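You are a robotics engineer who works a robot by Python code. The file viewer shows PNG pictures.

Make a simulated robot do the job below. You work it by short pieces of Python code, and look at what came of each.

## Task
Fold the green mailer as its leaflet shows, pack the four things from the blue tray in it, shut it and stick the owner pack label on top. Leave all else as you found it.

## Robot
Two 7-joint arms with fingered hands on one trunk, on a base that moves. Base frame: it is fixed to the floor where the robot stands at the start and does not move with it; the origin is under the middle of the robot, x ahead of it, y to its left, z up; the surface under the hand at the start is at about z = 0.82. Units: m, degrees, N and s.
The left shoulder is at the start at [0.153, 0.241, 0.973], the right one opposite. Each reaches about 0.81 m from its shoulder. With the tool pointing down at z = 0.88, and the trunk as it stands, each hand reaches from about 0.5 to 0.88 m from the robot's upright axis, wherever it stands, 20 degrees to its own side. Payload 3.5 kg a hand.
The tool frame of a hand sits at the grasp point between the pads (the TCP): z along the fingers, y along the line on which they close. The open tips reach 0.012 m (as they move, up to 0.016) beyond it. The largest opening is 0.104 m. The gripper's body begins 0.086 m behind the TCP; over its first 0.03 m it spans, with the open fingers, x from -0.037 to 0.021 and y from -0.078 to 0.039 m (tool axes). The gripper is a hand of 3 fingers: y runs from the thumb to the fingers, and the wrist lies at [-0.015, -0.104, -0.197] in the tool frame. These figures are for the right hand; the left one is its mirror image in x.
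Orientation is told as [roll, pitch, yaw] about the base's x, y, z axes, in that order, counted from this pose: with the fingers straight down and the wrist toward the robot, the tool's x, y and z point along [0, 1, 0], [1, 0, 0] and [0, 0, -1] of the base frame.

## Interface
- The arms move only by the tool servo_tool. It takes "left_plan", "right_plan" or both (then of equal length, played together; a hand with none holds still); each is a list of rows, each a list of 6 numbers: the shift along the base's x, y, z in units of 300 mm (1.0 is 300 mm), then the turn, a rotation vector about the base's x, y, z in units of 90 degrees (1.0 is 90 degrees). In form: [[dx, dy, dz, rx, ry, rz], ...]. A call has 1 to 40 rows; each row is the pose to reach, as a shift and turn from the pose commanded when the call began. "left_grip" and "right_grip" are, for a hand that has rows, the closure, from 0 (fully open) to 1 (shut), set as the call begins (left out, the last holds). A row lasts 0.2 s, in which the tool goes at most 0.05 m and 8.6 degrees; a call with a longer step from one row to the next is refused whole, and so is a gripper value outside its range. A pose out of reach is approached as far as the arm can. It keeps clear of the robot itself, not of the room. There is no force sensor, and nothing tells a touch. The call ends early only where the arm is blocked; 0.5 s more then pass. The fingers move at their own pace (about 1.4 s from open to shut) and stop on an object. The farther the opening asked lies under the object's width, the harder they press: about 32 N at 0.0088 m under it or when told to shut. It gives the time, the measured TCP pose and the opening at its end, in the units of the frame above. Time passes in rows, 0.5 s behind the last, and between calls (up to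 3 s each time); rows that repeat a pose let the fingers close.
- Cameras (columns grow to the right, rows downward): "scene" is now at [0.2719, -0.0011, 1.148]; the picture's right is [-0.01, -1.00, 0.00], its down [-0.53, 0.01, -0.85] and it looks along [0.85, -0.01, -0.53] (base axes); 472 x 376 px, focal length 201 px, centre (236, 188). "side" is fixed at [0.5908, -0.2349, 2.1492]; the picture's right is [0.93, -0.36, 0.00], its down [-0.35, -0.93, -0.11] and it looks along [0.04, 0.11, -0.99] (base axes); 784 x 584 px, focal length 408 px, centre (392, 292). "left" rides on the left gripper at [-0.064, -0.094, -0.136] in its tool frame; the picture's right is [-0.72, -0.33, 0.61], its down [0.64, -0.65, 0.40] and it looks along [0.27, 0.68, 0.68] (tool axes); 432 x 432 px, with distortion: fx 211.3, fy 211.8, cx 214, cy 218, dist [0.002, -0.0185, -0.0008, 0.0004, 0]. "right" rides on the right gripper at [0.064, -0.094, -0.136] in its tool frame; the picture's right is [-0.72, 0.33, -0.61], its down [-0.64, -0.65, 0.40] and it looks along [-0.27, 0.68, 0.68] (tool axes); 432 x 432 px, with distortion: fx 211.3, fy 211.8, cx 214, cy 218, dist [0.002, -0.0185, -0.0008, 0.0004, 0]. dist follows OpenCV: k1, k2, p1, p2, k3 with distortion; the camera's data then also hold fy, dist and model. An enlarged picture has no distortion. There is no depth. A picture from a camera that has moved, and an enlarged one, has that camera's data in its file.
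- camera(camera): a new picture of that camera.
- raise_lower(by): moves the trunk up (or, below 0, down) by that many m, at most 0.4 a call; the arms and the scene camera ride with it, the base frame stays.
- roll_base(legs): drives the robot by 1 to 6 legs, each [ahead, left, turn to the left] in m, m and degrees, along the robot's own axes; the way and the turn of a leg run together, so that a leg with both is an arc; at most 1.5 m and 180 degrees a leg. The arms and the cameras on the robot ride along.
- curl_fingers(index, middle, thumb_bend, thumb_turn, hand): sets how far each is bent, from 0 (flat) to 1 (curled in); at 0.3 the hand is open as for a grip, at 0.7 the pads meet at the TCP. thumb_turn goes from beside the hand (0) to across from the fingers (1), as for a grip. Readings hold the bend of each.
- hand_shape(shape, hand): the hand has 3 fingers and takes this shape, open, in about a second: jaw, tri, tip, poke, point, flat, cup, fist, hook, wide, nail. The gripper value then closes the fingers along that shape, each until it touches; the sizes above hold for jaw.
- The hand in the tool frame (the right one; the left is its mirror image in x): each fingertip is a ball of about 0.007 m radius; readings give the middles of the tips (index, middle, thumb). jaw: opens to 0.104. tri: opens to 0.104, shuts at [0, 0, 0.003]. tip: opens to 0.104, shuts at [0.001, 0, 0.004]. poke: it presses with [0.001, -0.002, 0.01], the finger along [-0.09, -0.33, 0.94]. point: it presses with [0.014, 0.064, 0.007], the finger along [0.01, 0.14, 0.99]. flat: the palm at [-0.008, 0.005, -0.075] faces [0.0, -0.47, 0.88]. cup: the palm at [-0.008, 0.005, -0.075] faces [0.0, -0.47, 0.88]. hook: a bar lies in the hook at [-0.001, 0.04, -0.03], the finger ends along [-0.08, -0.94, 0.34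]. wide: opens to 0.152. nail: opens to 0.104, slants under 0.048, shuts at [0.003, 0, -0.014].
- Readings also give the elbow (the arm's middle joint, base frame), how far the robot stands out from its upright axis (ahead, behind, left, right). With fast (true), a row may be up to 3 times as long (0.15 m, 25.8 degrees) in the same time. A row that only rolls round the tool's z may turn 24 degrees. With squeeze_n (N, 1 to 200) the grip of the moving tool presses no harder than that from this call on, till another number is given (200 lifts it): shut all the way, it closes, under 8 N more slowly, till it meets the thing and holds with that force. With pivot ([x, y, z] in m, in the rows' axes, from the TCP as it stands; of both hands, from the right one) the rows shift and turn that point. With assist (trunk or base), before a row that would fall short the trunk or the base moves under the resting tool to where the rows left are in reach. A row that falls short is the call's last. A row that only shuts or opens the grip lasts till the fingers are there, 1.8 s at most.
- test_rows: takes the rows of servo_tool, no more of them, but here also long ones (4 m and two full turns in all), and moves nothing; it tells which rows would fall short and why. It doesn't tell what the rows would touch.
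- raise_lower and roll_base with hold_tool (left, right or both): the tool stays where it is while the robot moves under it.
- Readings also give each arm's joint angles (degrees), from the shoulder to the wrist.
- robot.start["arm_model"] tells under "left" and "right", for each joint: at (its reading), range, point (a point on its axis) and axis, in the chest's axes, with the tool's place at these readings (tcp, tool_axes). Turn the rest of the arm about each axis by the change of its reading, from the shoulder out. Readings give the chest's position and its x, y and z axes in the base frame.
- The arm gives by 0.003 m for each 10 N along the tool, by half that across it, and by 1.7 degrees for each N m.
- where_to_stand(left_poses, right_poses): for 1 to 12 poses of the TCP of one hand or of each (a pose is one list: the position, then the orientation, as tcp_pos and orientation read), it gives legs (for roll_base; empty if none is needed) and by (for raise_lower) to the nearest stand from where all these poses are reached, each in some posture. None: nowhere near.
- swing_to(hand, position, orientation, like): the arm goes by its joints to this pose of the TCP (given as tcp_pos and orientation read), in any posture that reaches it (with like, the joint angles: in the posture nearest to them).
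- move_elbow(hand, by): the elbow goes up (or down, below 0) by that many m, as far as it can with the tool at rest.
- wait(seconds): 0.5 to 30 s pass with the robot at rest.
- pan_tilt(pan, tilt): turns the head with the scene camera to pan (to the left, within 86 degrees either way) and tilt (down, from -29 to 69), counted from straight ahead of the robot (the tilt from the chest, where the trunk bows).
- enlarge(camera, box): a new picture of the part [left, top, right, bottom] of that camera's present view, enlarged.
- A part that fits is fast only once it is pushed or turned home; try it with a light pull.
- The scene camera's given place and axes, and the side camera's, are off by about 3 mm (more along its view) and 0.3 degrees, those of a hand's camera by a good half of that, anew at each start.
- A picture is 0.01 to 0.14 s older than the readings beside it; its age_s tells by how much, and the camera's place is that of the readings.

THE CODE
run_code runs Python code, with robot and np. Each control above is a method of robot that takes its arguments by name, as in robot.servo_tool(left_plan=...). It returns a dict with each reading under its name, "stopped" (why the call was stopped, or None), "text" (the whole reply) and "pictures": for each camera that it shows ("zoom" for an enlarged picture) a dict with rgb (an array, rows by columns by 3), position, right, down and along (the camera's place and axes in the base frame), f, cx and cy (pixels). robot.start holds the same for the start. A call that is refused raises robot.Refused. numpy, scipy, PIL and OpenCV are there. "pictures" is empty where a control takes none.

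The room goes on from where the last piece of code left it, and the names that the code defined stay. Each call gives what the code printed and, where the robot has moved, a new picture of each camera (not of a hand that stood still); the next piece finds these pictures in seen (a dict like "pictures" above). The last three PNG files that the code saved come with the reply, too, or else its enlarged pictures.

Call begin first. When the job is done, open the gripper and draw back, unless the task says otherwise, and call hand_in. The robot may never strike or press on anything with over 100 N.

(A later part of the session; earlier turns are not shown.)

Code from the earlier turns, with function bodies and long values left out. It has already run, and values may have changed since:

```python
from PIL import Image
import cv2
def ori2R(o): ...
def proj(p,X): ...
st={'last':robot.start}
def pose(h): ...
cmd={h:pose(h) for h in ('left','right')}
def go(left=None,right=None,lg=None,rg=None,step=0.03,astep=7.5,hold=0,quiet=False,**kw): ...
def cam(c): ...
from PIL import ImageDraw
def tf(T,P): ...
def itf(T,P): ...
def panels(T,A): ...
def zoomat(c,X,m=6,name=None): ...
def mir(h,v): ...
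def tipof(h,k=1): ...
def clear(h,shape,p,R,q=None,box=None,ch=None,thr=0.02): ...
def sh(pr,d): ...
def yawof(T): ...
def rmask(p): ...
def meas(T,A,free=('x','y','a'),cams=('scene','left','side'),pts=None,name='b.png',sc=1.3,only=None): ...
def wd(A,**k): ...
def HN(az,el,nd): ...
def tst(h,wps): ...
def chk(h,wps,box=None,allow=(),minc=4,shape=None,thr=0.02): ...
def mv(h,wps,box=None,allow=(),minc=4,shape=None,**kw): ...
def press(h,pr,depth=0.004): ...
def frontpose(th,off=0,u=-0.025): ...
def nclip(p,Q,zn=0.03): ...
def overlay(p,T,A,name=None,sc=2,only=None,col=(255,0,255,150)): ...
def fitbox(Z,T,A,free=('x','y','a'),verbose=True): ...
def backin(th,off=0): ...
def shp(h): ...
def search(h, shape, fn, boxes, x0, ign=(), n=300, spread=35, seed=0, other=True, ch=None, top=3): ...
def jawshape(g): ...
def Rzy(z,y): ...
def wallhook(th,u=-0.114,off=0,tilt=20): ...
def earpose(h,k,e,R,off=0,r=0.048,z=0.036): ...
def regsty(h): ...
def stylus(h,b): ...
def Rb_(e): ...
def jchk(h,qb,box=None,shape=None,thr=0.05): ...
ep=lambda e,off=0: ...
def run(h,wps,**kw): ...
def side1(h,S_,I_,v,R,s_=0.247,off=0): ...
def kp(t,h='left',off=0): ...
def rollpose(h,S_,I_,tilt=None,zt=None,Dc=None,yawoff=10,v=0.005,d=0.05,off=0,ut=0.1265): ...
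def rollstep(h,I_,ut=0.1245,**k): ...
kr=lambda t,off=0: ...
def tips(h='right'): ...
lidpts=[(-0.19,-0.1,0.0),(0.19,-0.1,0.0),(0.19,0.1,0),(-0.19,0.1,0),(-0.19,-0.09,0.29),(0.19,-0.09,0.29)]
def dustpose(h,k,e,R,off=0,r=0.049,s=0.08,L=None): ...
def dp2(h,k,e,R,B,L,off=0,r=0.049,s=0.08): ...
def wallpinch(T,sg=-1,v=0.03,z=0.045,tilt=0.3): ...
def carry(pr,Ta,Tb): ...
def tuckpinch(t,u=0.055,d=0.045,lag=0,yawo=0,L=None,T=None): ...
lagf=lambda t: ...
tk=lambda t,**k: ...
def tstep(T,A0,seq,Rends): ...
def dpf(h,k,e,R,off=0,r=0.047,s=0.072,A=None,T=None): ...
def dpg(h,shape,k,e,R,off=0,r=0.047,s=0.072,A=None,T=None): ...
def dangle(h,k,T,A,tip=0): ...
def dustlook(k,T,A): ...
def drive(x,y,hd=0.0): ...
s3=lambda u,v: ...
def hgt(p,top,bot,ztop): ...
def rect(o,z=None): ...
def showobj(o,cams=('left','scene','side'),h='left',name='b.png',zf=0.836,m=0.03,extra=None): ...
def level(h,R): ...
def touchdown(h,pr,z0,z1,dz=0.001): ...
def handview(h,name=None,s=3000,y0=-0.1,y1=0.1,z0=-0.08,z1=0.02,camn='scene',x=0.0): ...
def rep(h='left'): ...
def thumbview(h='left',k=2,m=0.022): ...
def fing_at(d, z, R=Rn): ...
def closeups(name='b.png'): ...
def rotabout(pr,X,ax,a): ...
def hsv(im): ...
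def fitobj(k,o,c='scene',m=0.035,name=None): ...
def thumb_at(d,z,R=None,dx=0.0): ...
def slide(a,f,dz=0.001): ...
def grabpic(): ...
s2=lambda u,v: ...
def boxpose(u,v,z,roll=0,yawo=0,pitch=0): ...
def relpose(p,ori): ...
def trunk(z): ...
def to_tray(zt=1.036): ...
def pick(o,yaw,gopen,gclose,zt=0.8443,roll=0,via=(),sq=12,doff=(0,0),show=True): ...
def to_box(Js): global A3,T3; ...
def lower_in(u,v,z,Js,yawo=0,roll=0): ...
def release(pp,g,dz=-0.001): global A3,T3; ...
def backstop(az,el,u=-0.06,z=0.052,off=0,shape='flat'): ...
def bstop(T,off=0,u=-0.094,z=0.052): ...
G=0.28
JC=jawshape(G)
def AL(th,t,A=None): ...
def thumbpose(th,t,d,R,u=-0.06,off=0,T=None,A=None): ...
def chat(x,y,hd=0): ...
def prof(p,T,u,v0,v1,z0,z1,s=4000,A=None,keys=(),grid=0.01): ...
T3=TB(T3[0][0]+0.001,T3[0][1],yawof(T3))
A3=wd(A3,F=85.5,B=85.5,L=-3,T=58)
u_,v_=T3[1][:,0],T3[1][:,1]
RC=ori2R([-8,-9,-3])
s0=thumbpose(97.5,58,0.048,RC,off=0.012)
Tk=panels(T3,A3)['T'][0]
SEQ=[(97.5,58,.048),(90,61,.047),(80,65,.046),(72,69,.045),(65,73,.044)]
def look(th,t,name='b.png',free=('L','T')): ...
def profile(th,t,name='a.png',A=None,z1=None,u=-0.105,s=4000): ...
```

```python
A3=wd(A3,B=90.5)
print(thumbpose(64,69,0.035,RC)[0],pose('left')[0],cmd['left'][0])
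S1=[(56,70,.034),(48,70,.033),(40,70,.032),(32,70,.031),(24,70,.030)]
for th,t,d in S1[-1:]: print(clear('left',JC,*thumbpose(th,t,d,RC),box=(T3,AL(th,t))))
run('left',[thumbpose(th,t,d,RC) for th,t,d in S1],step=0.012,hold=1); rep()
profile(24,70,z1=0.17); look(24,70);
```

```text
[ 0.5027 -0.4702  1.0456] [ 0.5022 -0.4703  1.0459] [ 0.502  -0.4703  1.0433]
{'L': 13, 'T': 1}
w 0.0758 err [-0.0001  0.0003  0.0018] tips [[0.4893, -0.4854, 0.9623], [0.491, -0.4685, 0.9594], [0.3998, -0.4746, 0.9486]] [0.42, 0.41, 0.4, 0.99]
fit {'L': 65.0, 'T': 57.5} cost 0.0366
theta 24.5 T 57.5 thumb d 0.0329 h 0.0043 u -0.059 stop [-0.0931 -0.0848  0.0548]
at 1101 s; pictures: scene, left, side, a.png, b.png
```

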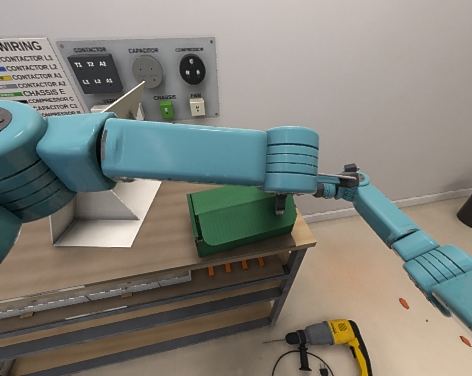

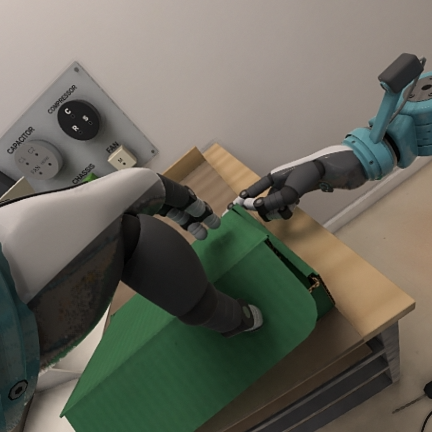

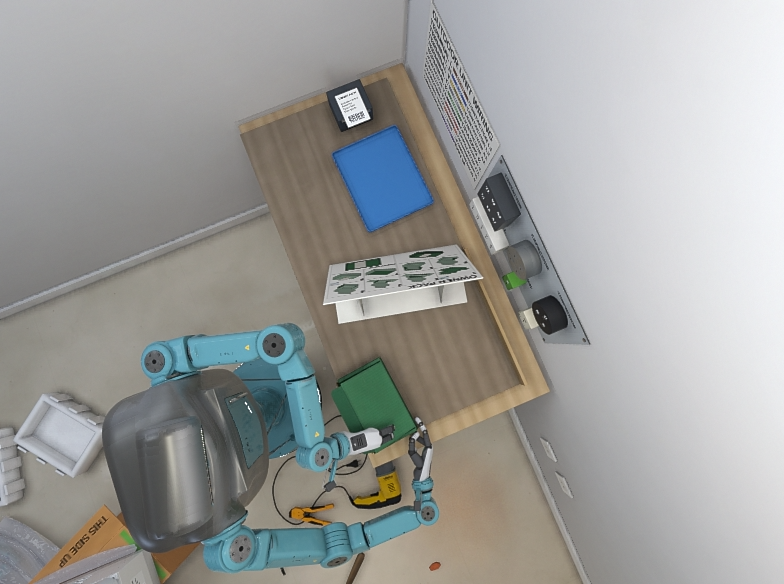

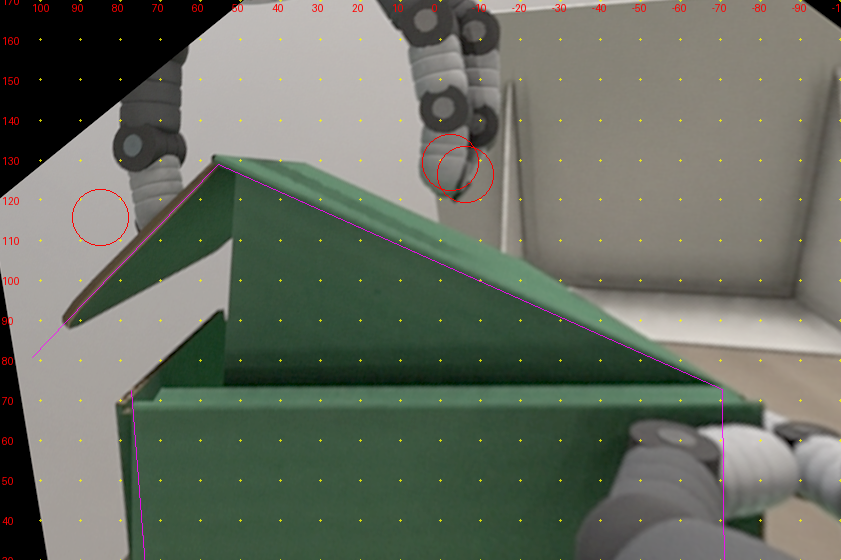

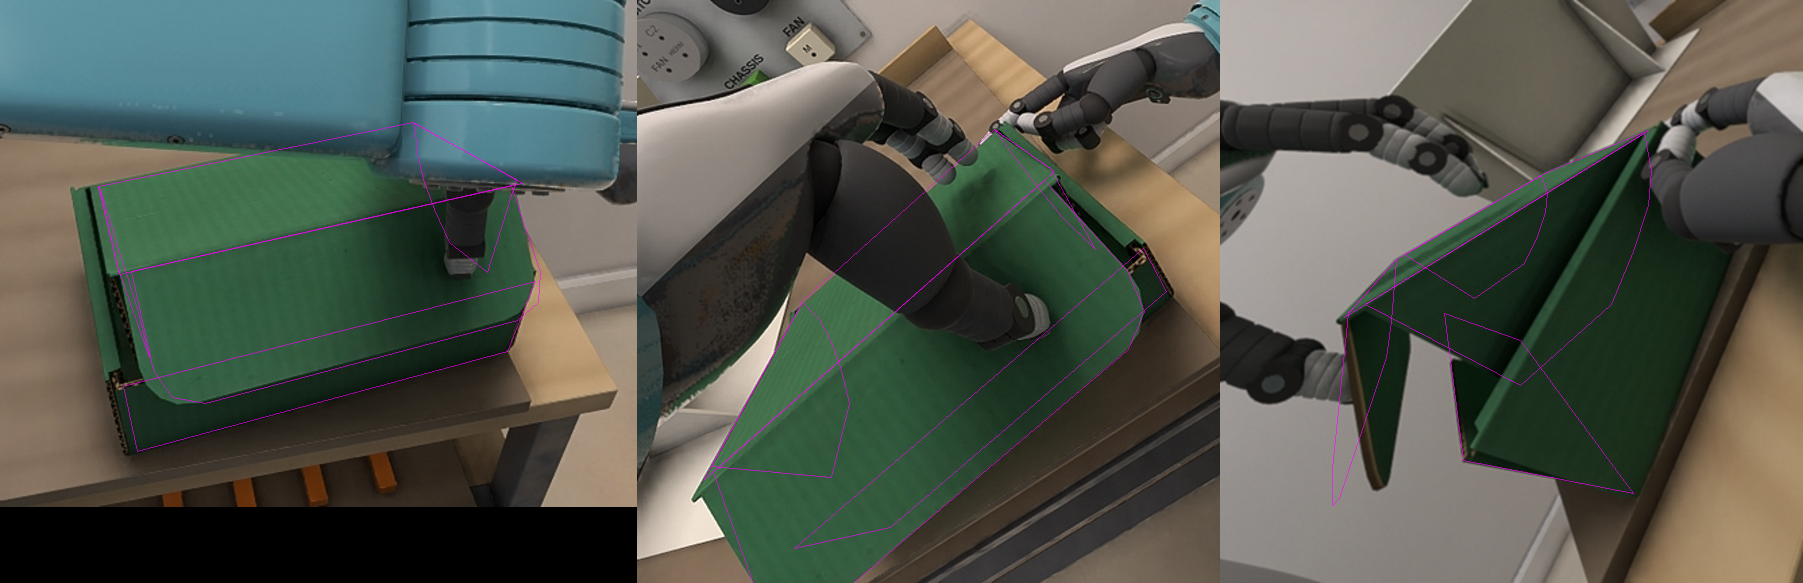

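```python
S2=[(32,68,.031),(42,65,.033),(52,61,.035),(60,58,.036)]
run('left',[thumbpose(th,t,d,RC) for th,t,d in S2]+[thumbpose(62,58,0.040,RC,off=0.014)],step=0.012,hold=1); rep()
profile(60,58,z1=0.22); look(60,58,free=());
```

```text
w 0.0741 err [ 0.0006  0.0011 -0.0003] tips [[0.54, -0.4784, 1.067], [0.5417, -0.4615, 1.0641], [0.4529, -0.4679, 1.0529]] [0.42, 0.41, 0.41, 0.99]
theta 60.0 T 58.0 thumb d 0.0340 h 0.0265 u -0.059 stop [-0.093  -0.0851  0.0543]
at 1104 s; pictures: scene, left, side, a.png, b.png
```

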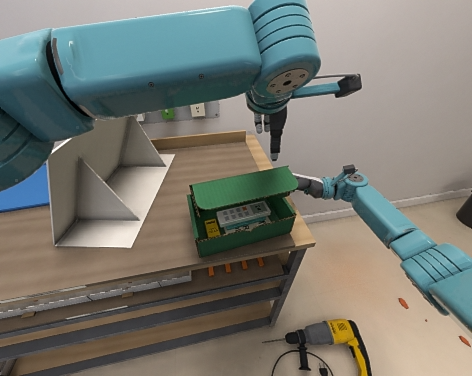

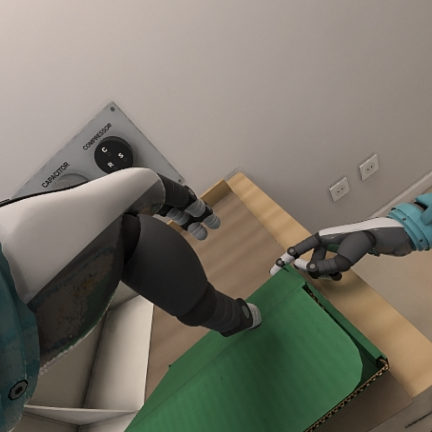

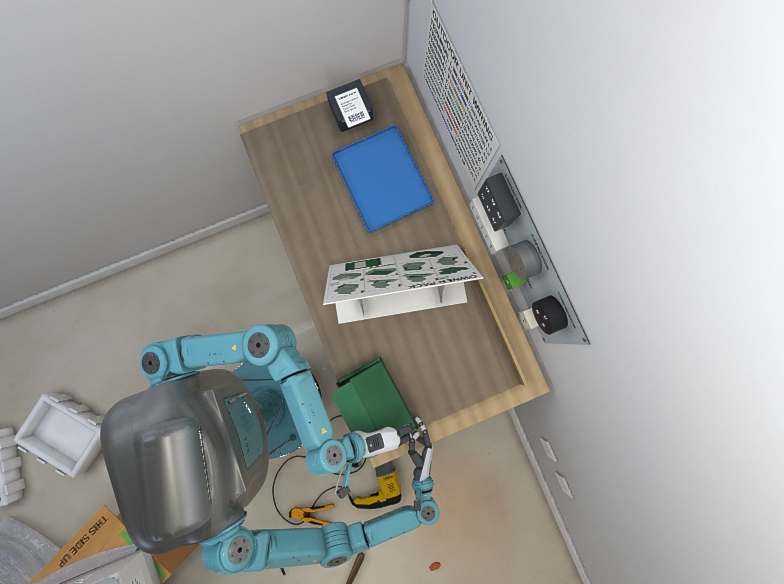

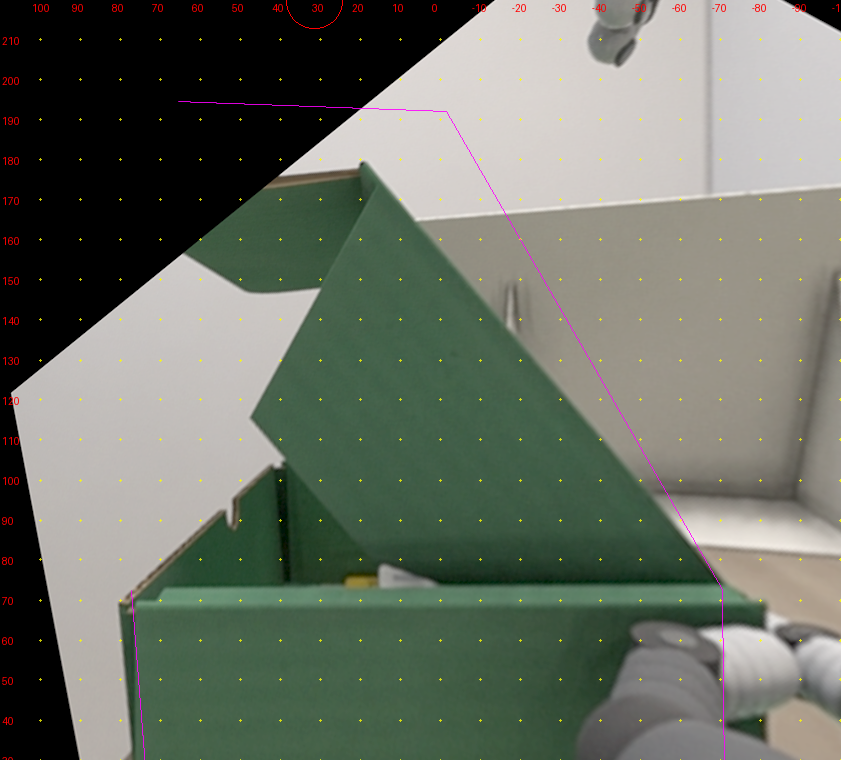

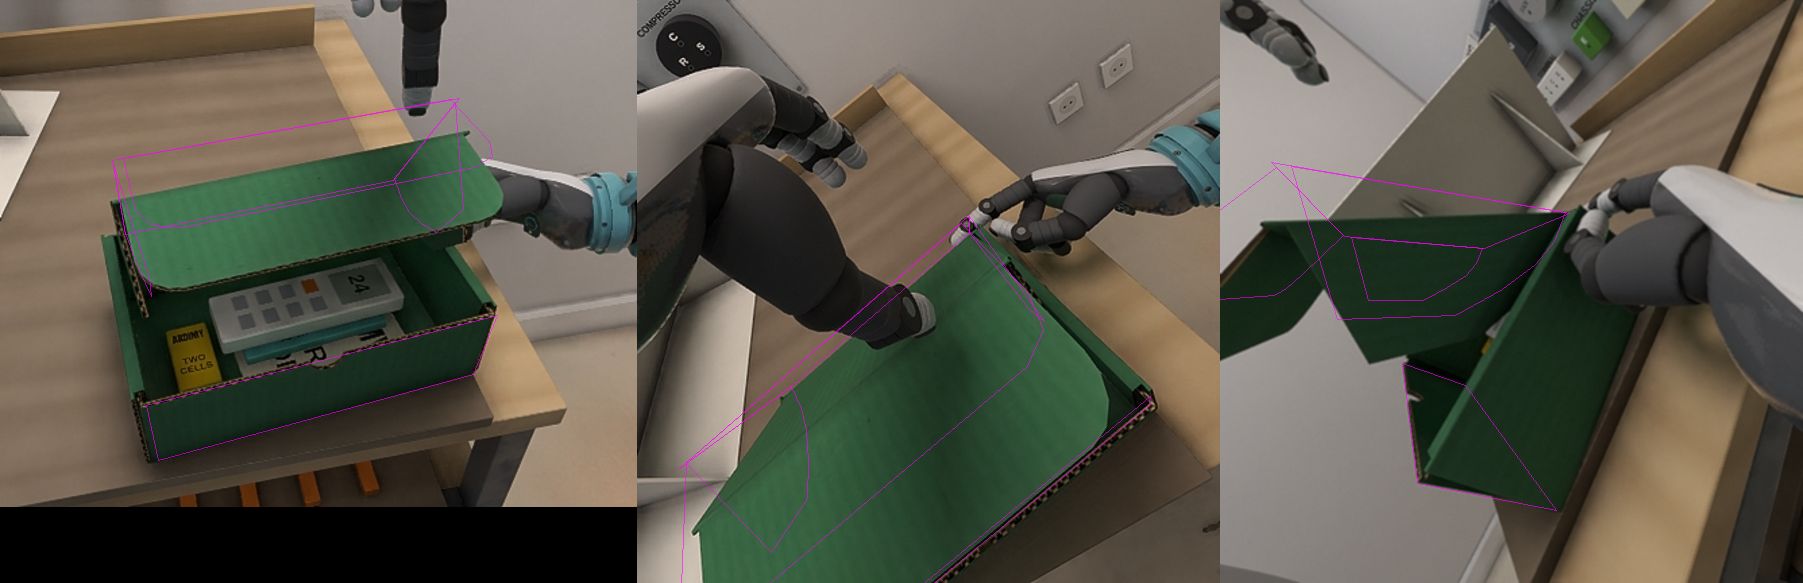

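```python
RC0=RC
run('left',[thumbpose(49.5,56,0.052,RC,off=0.012)],step=0.02,hold=1)
S3=[(49.5,56,.052),(45,60,.051),(40,66,.049),(35,78,.046),(33,90,.0435),(32,97,.042)]
run('left',[thumbpose(th,t,d,RC) for th,t,d in S3],step=0.008,hold=1); rep()
profile(32,97,z1=0.17,s=5000); look(32,97,free=());
```

```text
w 0.0752 err [ 0.001  -0.0003 -0.0006] tips [[0.5008, -0.4846, 0.9579], [0.5025, -0.4677, 0.955], [0.4122, -0.4752, 0.9441]] [0.42, 0.41, 0.4, 0.99]
theta 32.0 T 97.0 thumb d 0.0426 h 0.0092 u -0.061 stop [-0.0931 -0.085   0.0547]
at 1109 s; pictures: scene, left, side, a.png, b.png
```

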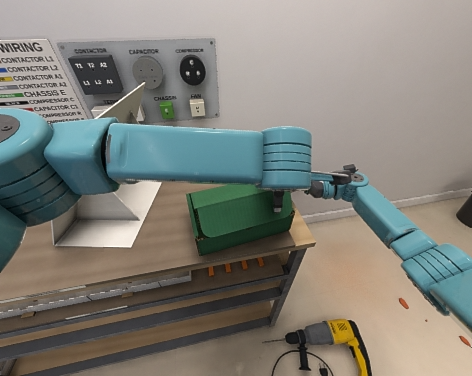

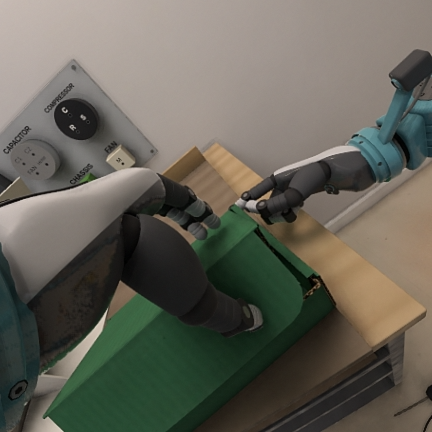

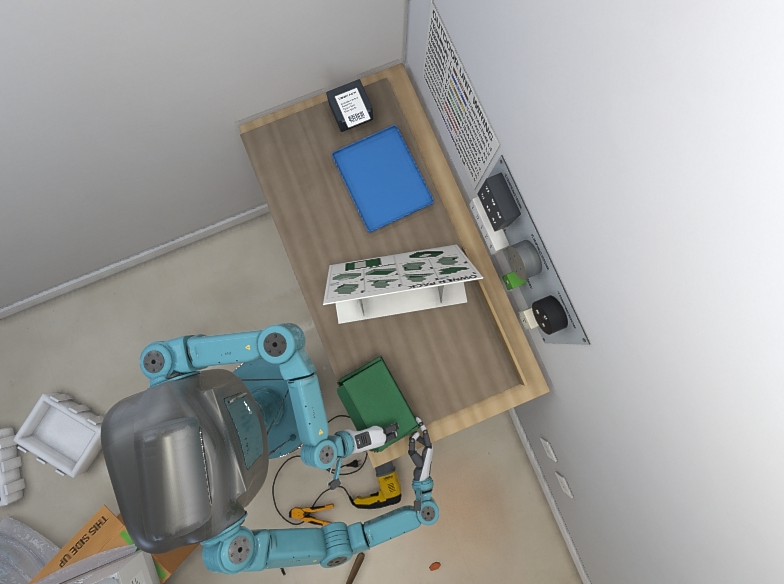

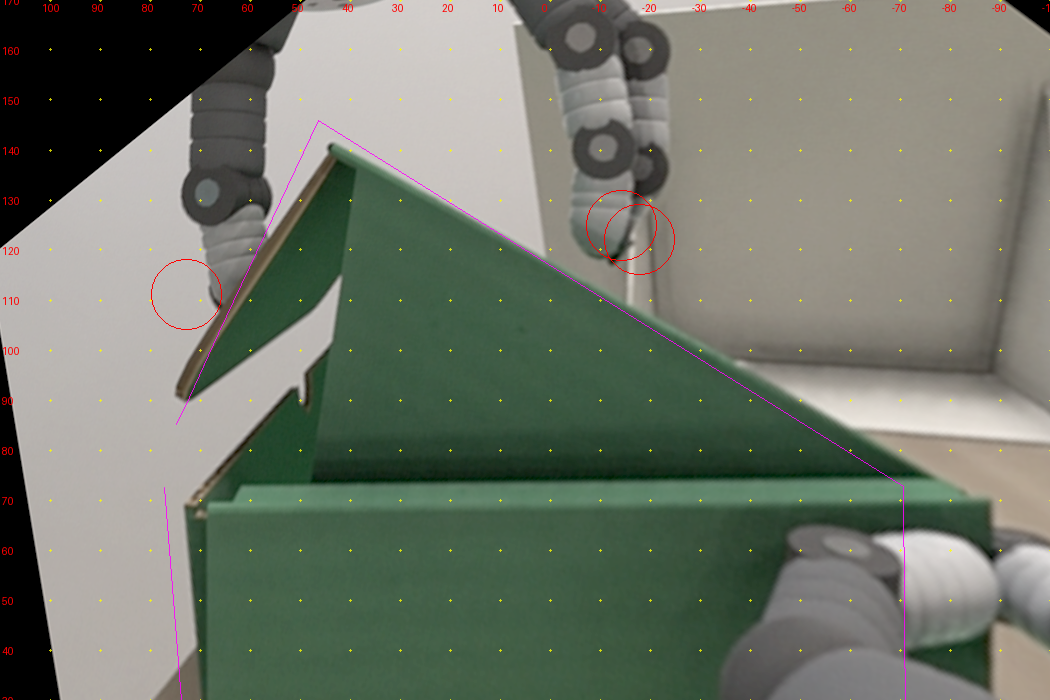

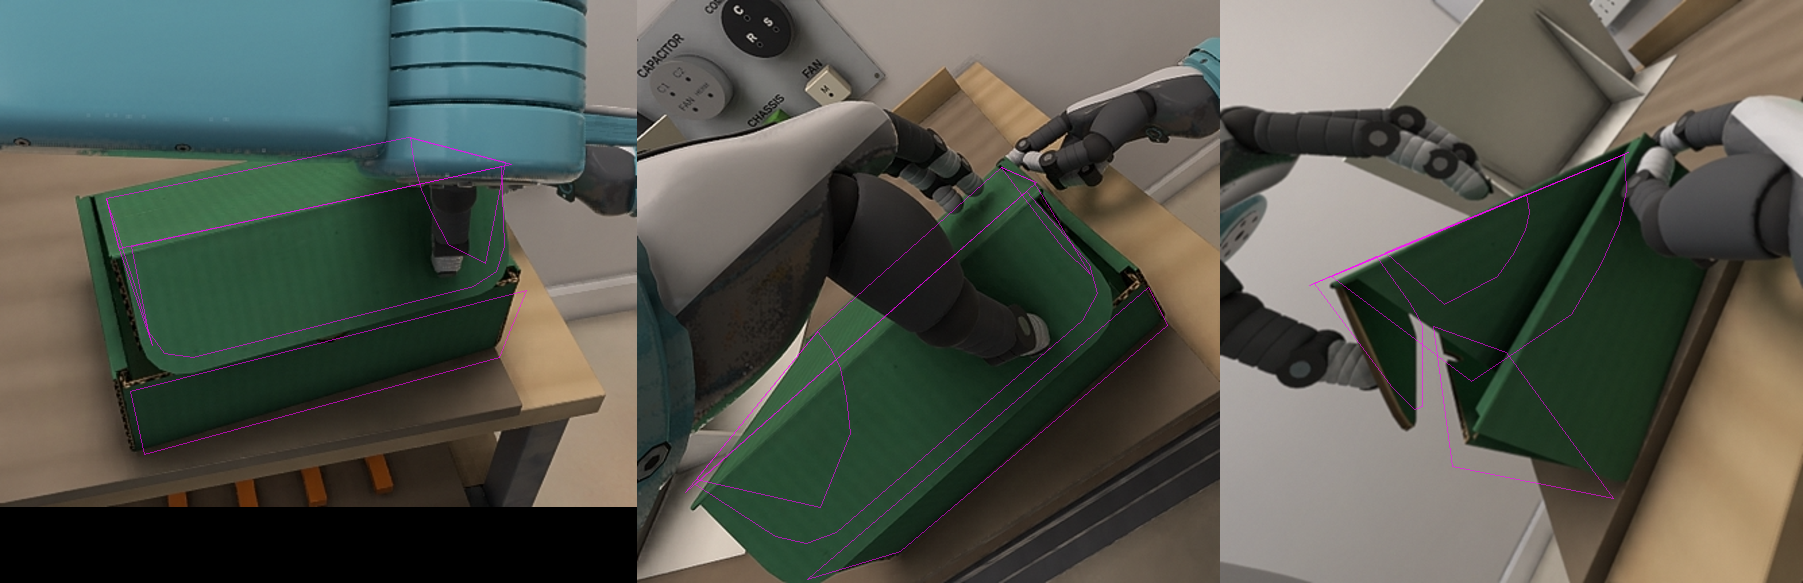

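```python
T3a=T3
T4,A4=meas(T3,AL(29.2,86),free=('x','y','a'),cams=('scene','left','right','side'),pts=[[u,v,z] for u in (-0.12,0.12) for v in (-0.085,0.09) for z in (0,0.15)],sc=1.05,only=('T','L','F','S'))
print(itf(T3,T4[0]),yawof(T4)-yawof(T3))
T3=T4; u_,v_=T3[1][:,0],T3[1][:,1]
profile(29.2,86,z1=0.17,s=5000)
Tk=panels(T3,AL(29.2,86))['T'][0]; c=itf(Tk,tipof('left',2)); print('d',-0.282-c[1],'h',-c[2],'u',c[0],'stop',itf(T3,tipof('right',0)))
```

```text
fit {'x': 0.4809, 'y': -0.403, 'a': 99.0} cost 0.0436
scaled 0.9663032705649157
[ 0.0023 -0.0043  0.    ] 2.0406329849164138
d 0.040331356992610756 h 0.00872333111144278 u -0.060634587695694936 stop [-0.0982 -0.0773  0.0547]
at 1109 s; pictures: b.png, a.png
```

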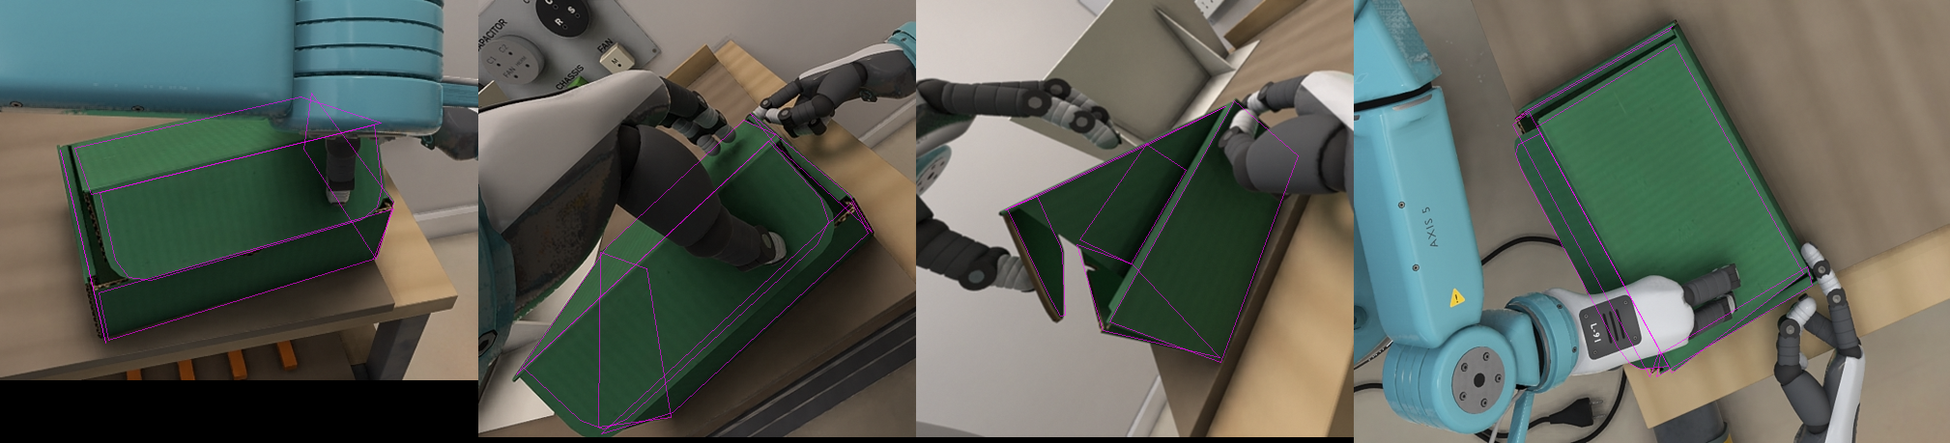

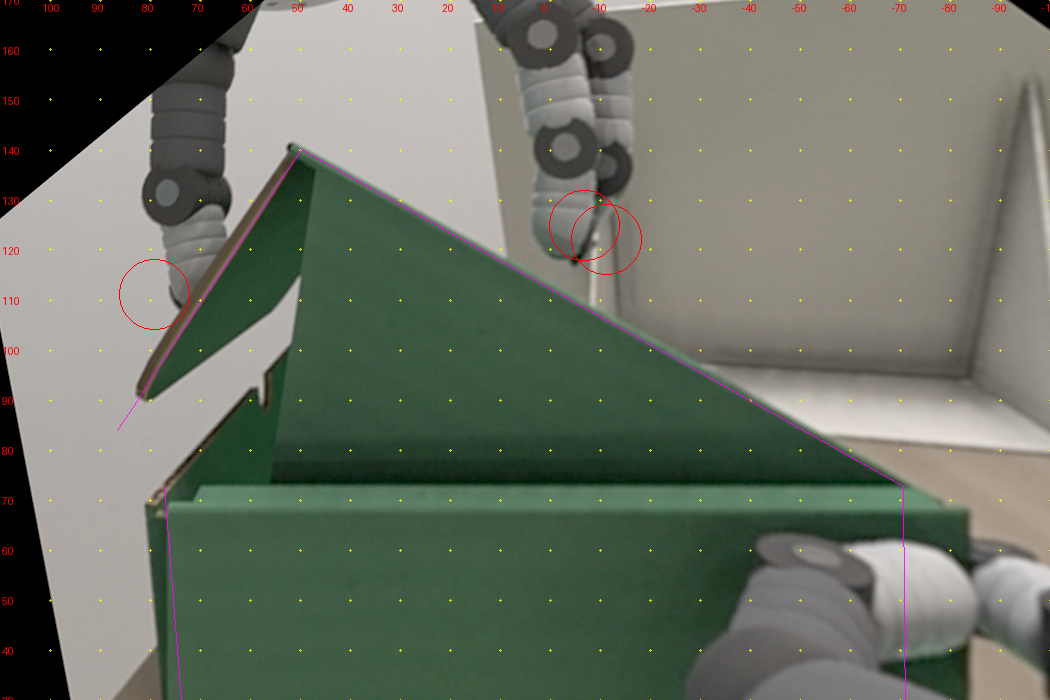

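```python
print(thumbpose(29.2,86,0.0403,RC)[0],cmd['left'][0],pose('left')[0])
S4=[(30,92,.040),(30.5,97,.039),(30.5,101,.0385)]
run('left',[thumbpose(th,t,d,RC) for th,t,d in S4],step=0.004,hold=1); rep(); rep('right')
profile(30.5,101,z1=0.17,s=5000); look(30.5,101,free=());
```

```text
[ 0.4556 -0.4764  0.9542] [ 0.4562 -0.4758  0.9545] [ 0.4572 -0.4761  0.9539]
left err [-0.0015 -0.0005  0.0024] 0.3
w 0.0752 err [-0.0015 -0.0005  0.0024] tips [[0.5074, -0.4839, 0.9588], [0.5091, -0.467, 0.9559], [0.4188, -0.4745, 0.945]] [0.42, 0.41, 0.4, 0.99]
w 0.0000 err [-0.     -0.0002 -0.    ] tips [[0.5735, -0.4879, 0.8902], [0.5318, -0.5719, 0.8763], [0.554, -0.5265, 0.8975]] [0.28, 1.0, 0.98, 0.88]
theta 30.5 T 101.0 thumb d 0.0371 h 0.0126 u -0.061 stop [-0.0983 -0.0782  0.0572]
at 1110 s; pictures: scene, left, side, a.png, b.png
```

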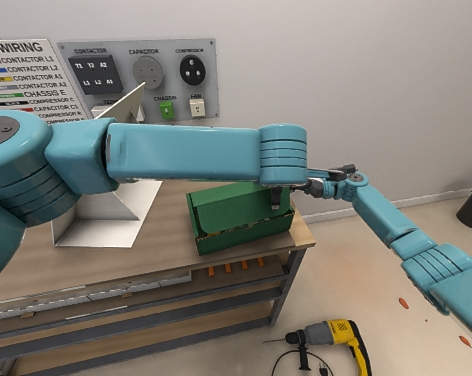

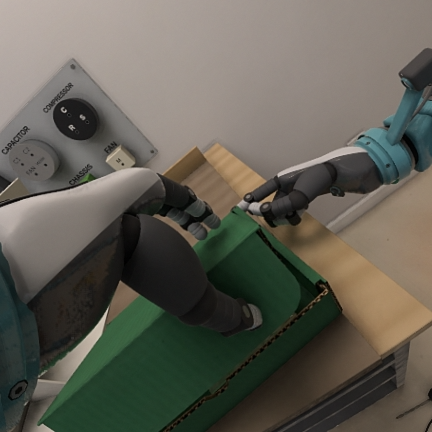

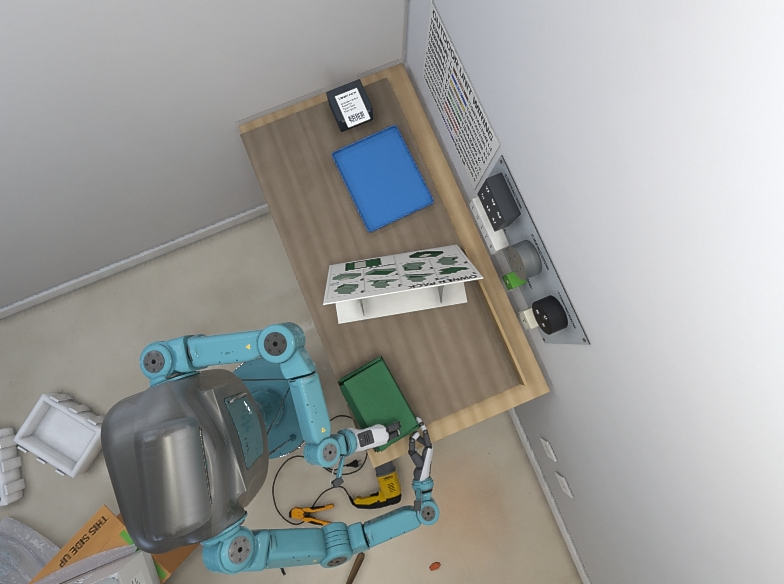

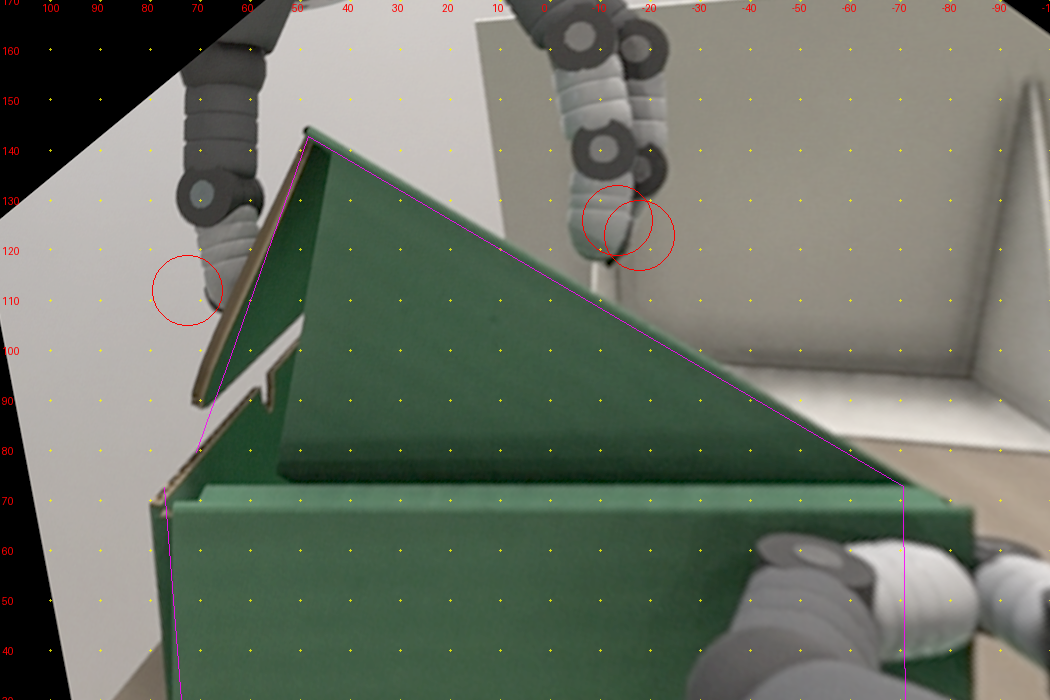

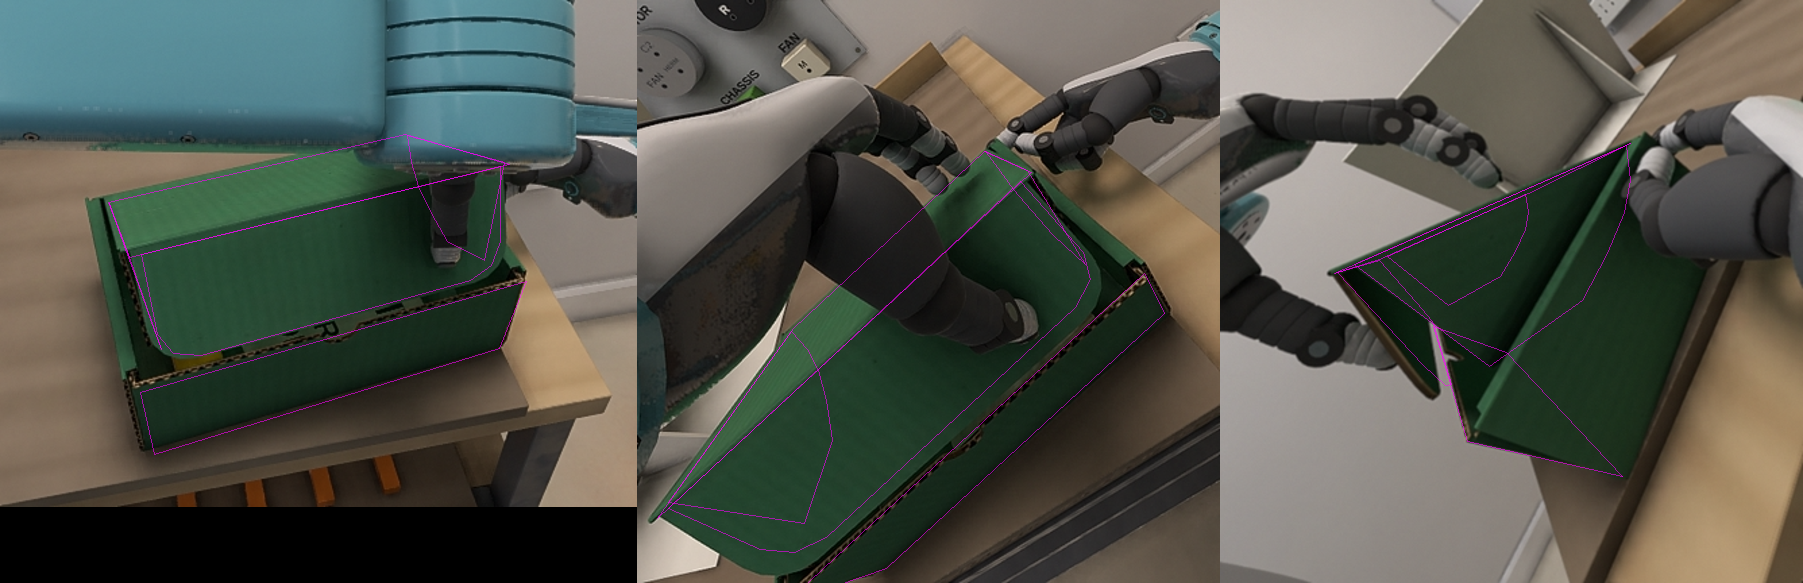

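```python
def plan(p,T,z,u0,u1,v0,v1,s=6000):
    us=np.arange(u1,u0,-1/s); vs=np.arange(v0,v1,1/s); Uu,Vv=np.meshgrid(us,vs)
    P=tf(T,np.stack([Uu.ravel(),Vv.ravel(),np.full(Uu.size,z)],1)); m=proj(p,P).reshape(Uu.shape+(2,)).astype(np.float32)
    im=cv2.remap(np.asarray(p['rgb']).astype(np.uint8),m[...,0],m[...,1],cv2.INTER_CUBIC)
    im=Image.fromarray((255*(im/255.)**0.6).astype(np.uint8)); d=ImageDraw.Draw(im,'RGBA')
    for v in np.arange(np.ceil(v0/0.005)*0.005,v1,0.005):
        y=(v-v0)*s; d.text((2,y-5),'%d'%round(v*1000),fill=(255,0,0,255))
        for u in np.arange(np.ceil(u0/0.01)*0.01,u1,0.01):
            x=(u1-u)*s; d.ellipse([x-1,y-1,x+1,y+1],fill=(255,255,0,200))
    for u in np.arange(np.ceil(u0/0.02)*0.02,u1,0.02): d.text(((u1-u)*s-8,2),'%d'%round(u*1000),fill=(255,0,0,255))
    return im
def edges(name='a.png',v0=0.04,v1=0.095):
    ims=[]
    for c in ('left','scene','side'):
        p=zoomat(c,tf(T3,np.array([[u,v,0.0727] for u in (-0.12,0.12) for v in (v0,v1)])),m=0); print(c,'cam at',itf(T3,p['position']).round(4))
        ims.append(np.asarray(plan(p,T3,0.0727,-0.125,0.125,v0,v1)))
    Image.fromarray(np.concatenate(ims,0)).save(name)
edges(); print('right cam',itf(T3,cam('right')['position']))
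```

```text
left cam at [-0.089   0.1486  0.2476]
scene cam at [0.12   0.3269 0.4366]
side cam at [ 0.1489 -0.1347  1.3162]
right cam [-0.2687  0.0305  0.1281]
at 1110 s; pictures: a.png
```

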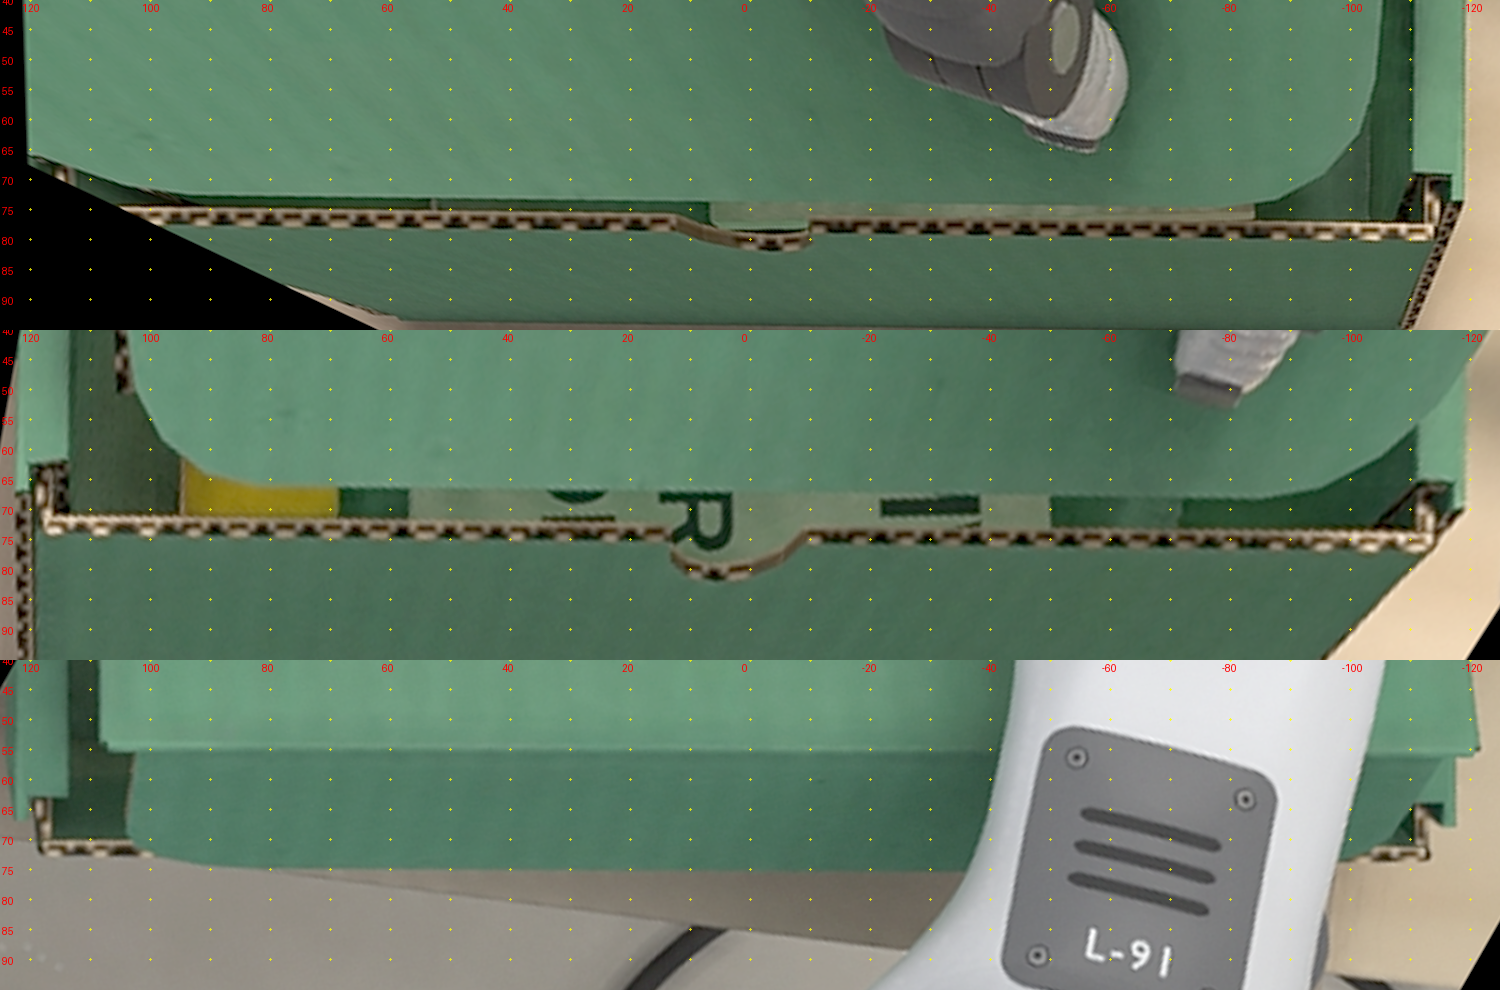

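```python
for pit in (-9,-13,-17):
    R=ori2R([-8,pit,-3]); print(pit,[(th,clear('left',JC,*thumbpose(th,t,d,R),box=(T3,AL(th,t)),thr=0.012)) for th,t,d in ((28,103,.038),(24,103,.037),(20.5,101,.036))])
RC1=ori2R([-8,-12,-3])
run('left',[thumbpose(30,106,.038,RC),thumbpose(28.5,106.5,.038,RC1)],step=0.003,astep=1.5,hold=1); rep(); rep('right')
edges('c.png'); profile(28.5,103,z1=0.17,s=5000);
```

```text
-9 [(28, {'L': 4, 'T': 1}), (24, {'L': 0, 'T': 1}), (20.5, {'F': 7, 'L': -4, 'T': 1})]
-13 [(28, {'L': 9, 'T': 1}), (24, {'L': 5, 'T': 1}), (20.5, {'F': 7, 'L': 2, 'T': 1})]
-17 [(28, {'L': 12, 'T': 1}), (24, {'L': 9, 'T': 1}), (20.5, {'F': 7, 'L': 7, 'T': 1})]
w 0.0755 err [-0.0018  0.0007  0.0013] tips [[0.5086, -0.4823, 0.956], [0.5104, -0.4655, 0.9532], [0.4223, -0.472, 0.9365]] [0.42, 0.41, 0.4, 0.99]
w 0.0000 err [ 0.001  -0.0006  0.001 ] tips [[0.5737, -0.4889, 0.8895], [0.5328, -0.5723, 0.8773], [0.5549, -0.5269, 0.8985]] [0.28, 1.0, 0.98, 0.88]
left cam at [-0.0871  0.1525  0.2367]
scene cam at [0.1198 0.3262 0.4354]
side cam at [ 0.1489 -0.1347  1.3162]
at 1111 s; pictures: scene, left, side, c.png, a.png
```

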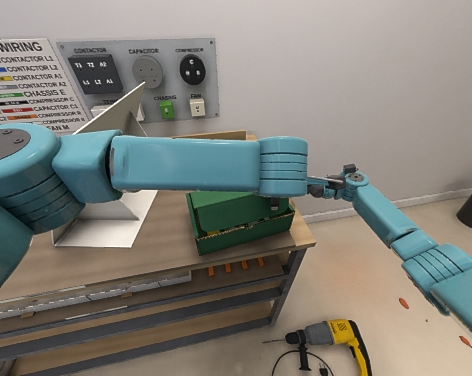

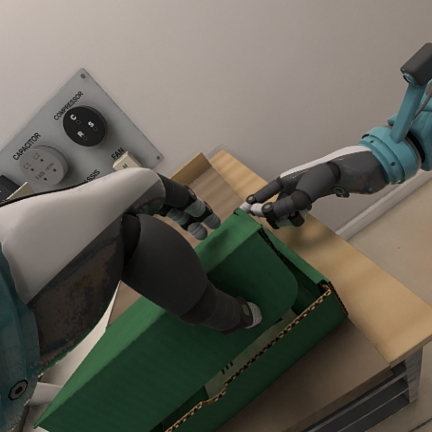

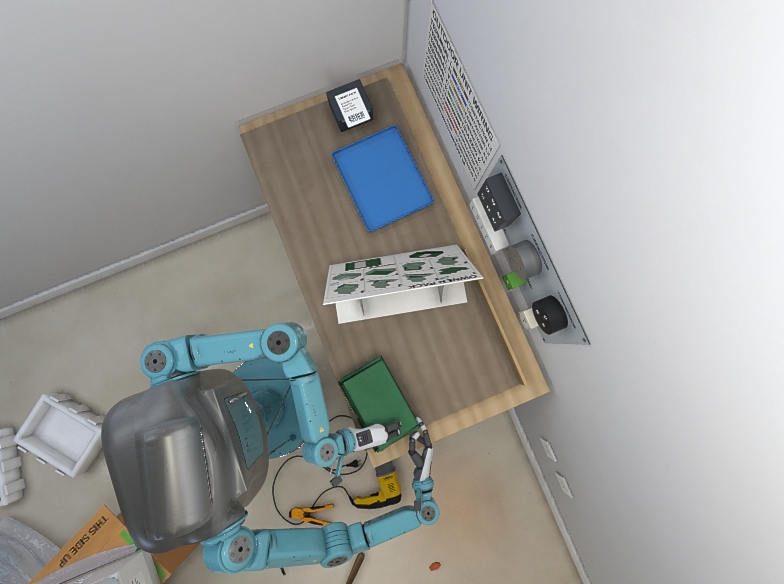

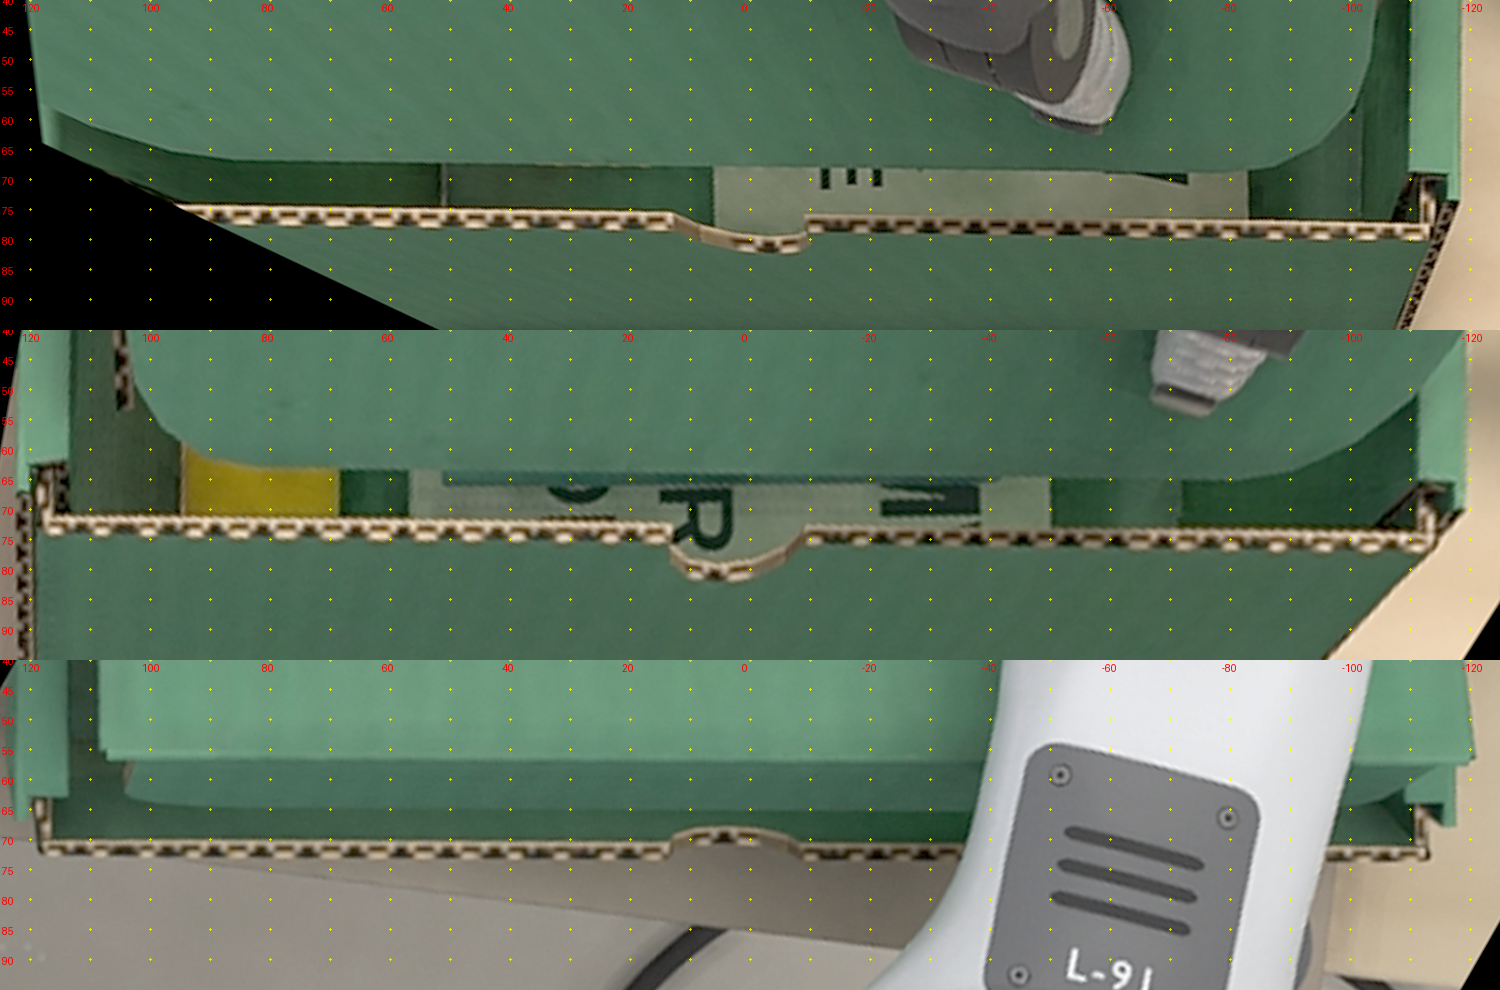

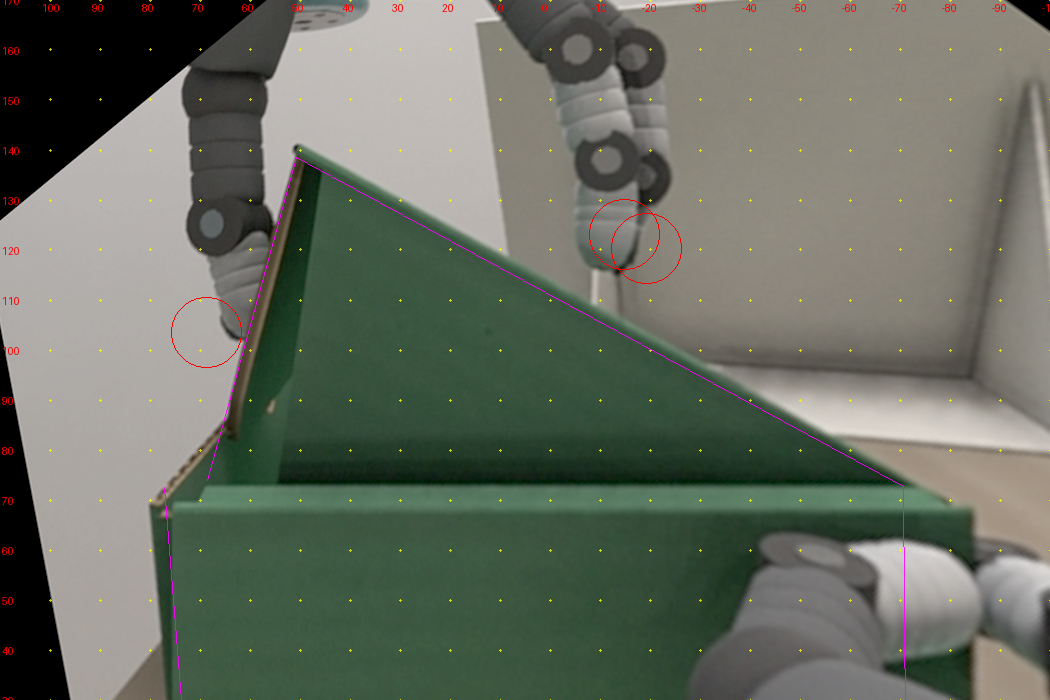

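```python
S5=[(26,105,.038),(23,102,.0375),(20.5,100,.037)]
print(clear('left',JC,*thumbpose(*S5[-1],RC1),box=(T3,AL(*S5[-1][:2])),thr=0.012))
run('left',[thumbpose(th,t,d,RC1) for th,t,d in S5],step=0.004,hold=1); rep(); rep('right')
edges('c.png'); profile(20.5,100,z1=0.17,s=5000);
```

```text
{'F': 6, 'L': -1, 'T': 1}
w 0.0742 err [-0.0004  0.0004  0.0011] tips [[0.5031, -0.4836, 0.9391], [0.5047, -0.4663, 0.9374], [0.4155, -0.4735, 0.9204]] [0.42, 0.41, 0.42, 0.99]
w 0.0960 err [ 0.0007 -0.0007  0.0011] tips [[0.5728, -0.4894, 0.8909], [0.5328, -0.5723, 0.8774], [0.5547, -0.5268, 0.8986]] [0.29, 1.0, 0.98, 0.88]
left cam at [-0.0878  0.1594  0.2194]
scene cam at [0.1198 0.3262 0.4357]
side cam at [ 0.1489 -0.1347  1.3162]
at 1113 s; pictures: scene, right, left, side, c.png, a.png
```

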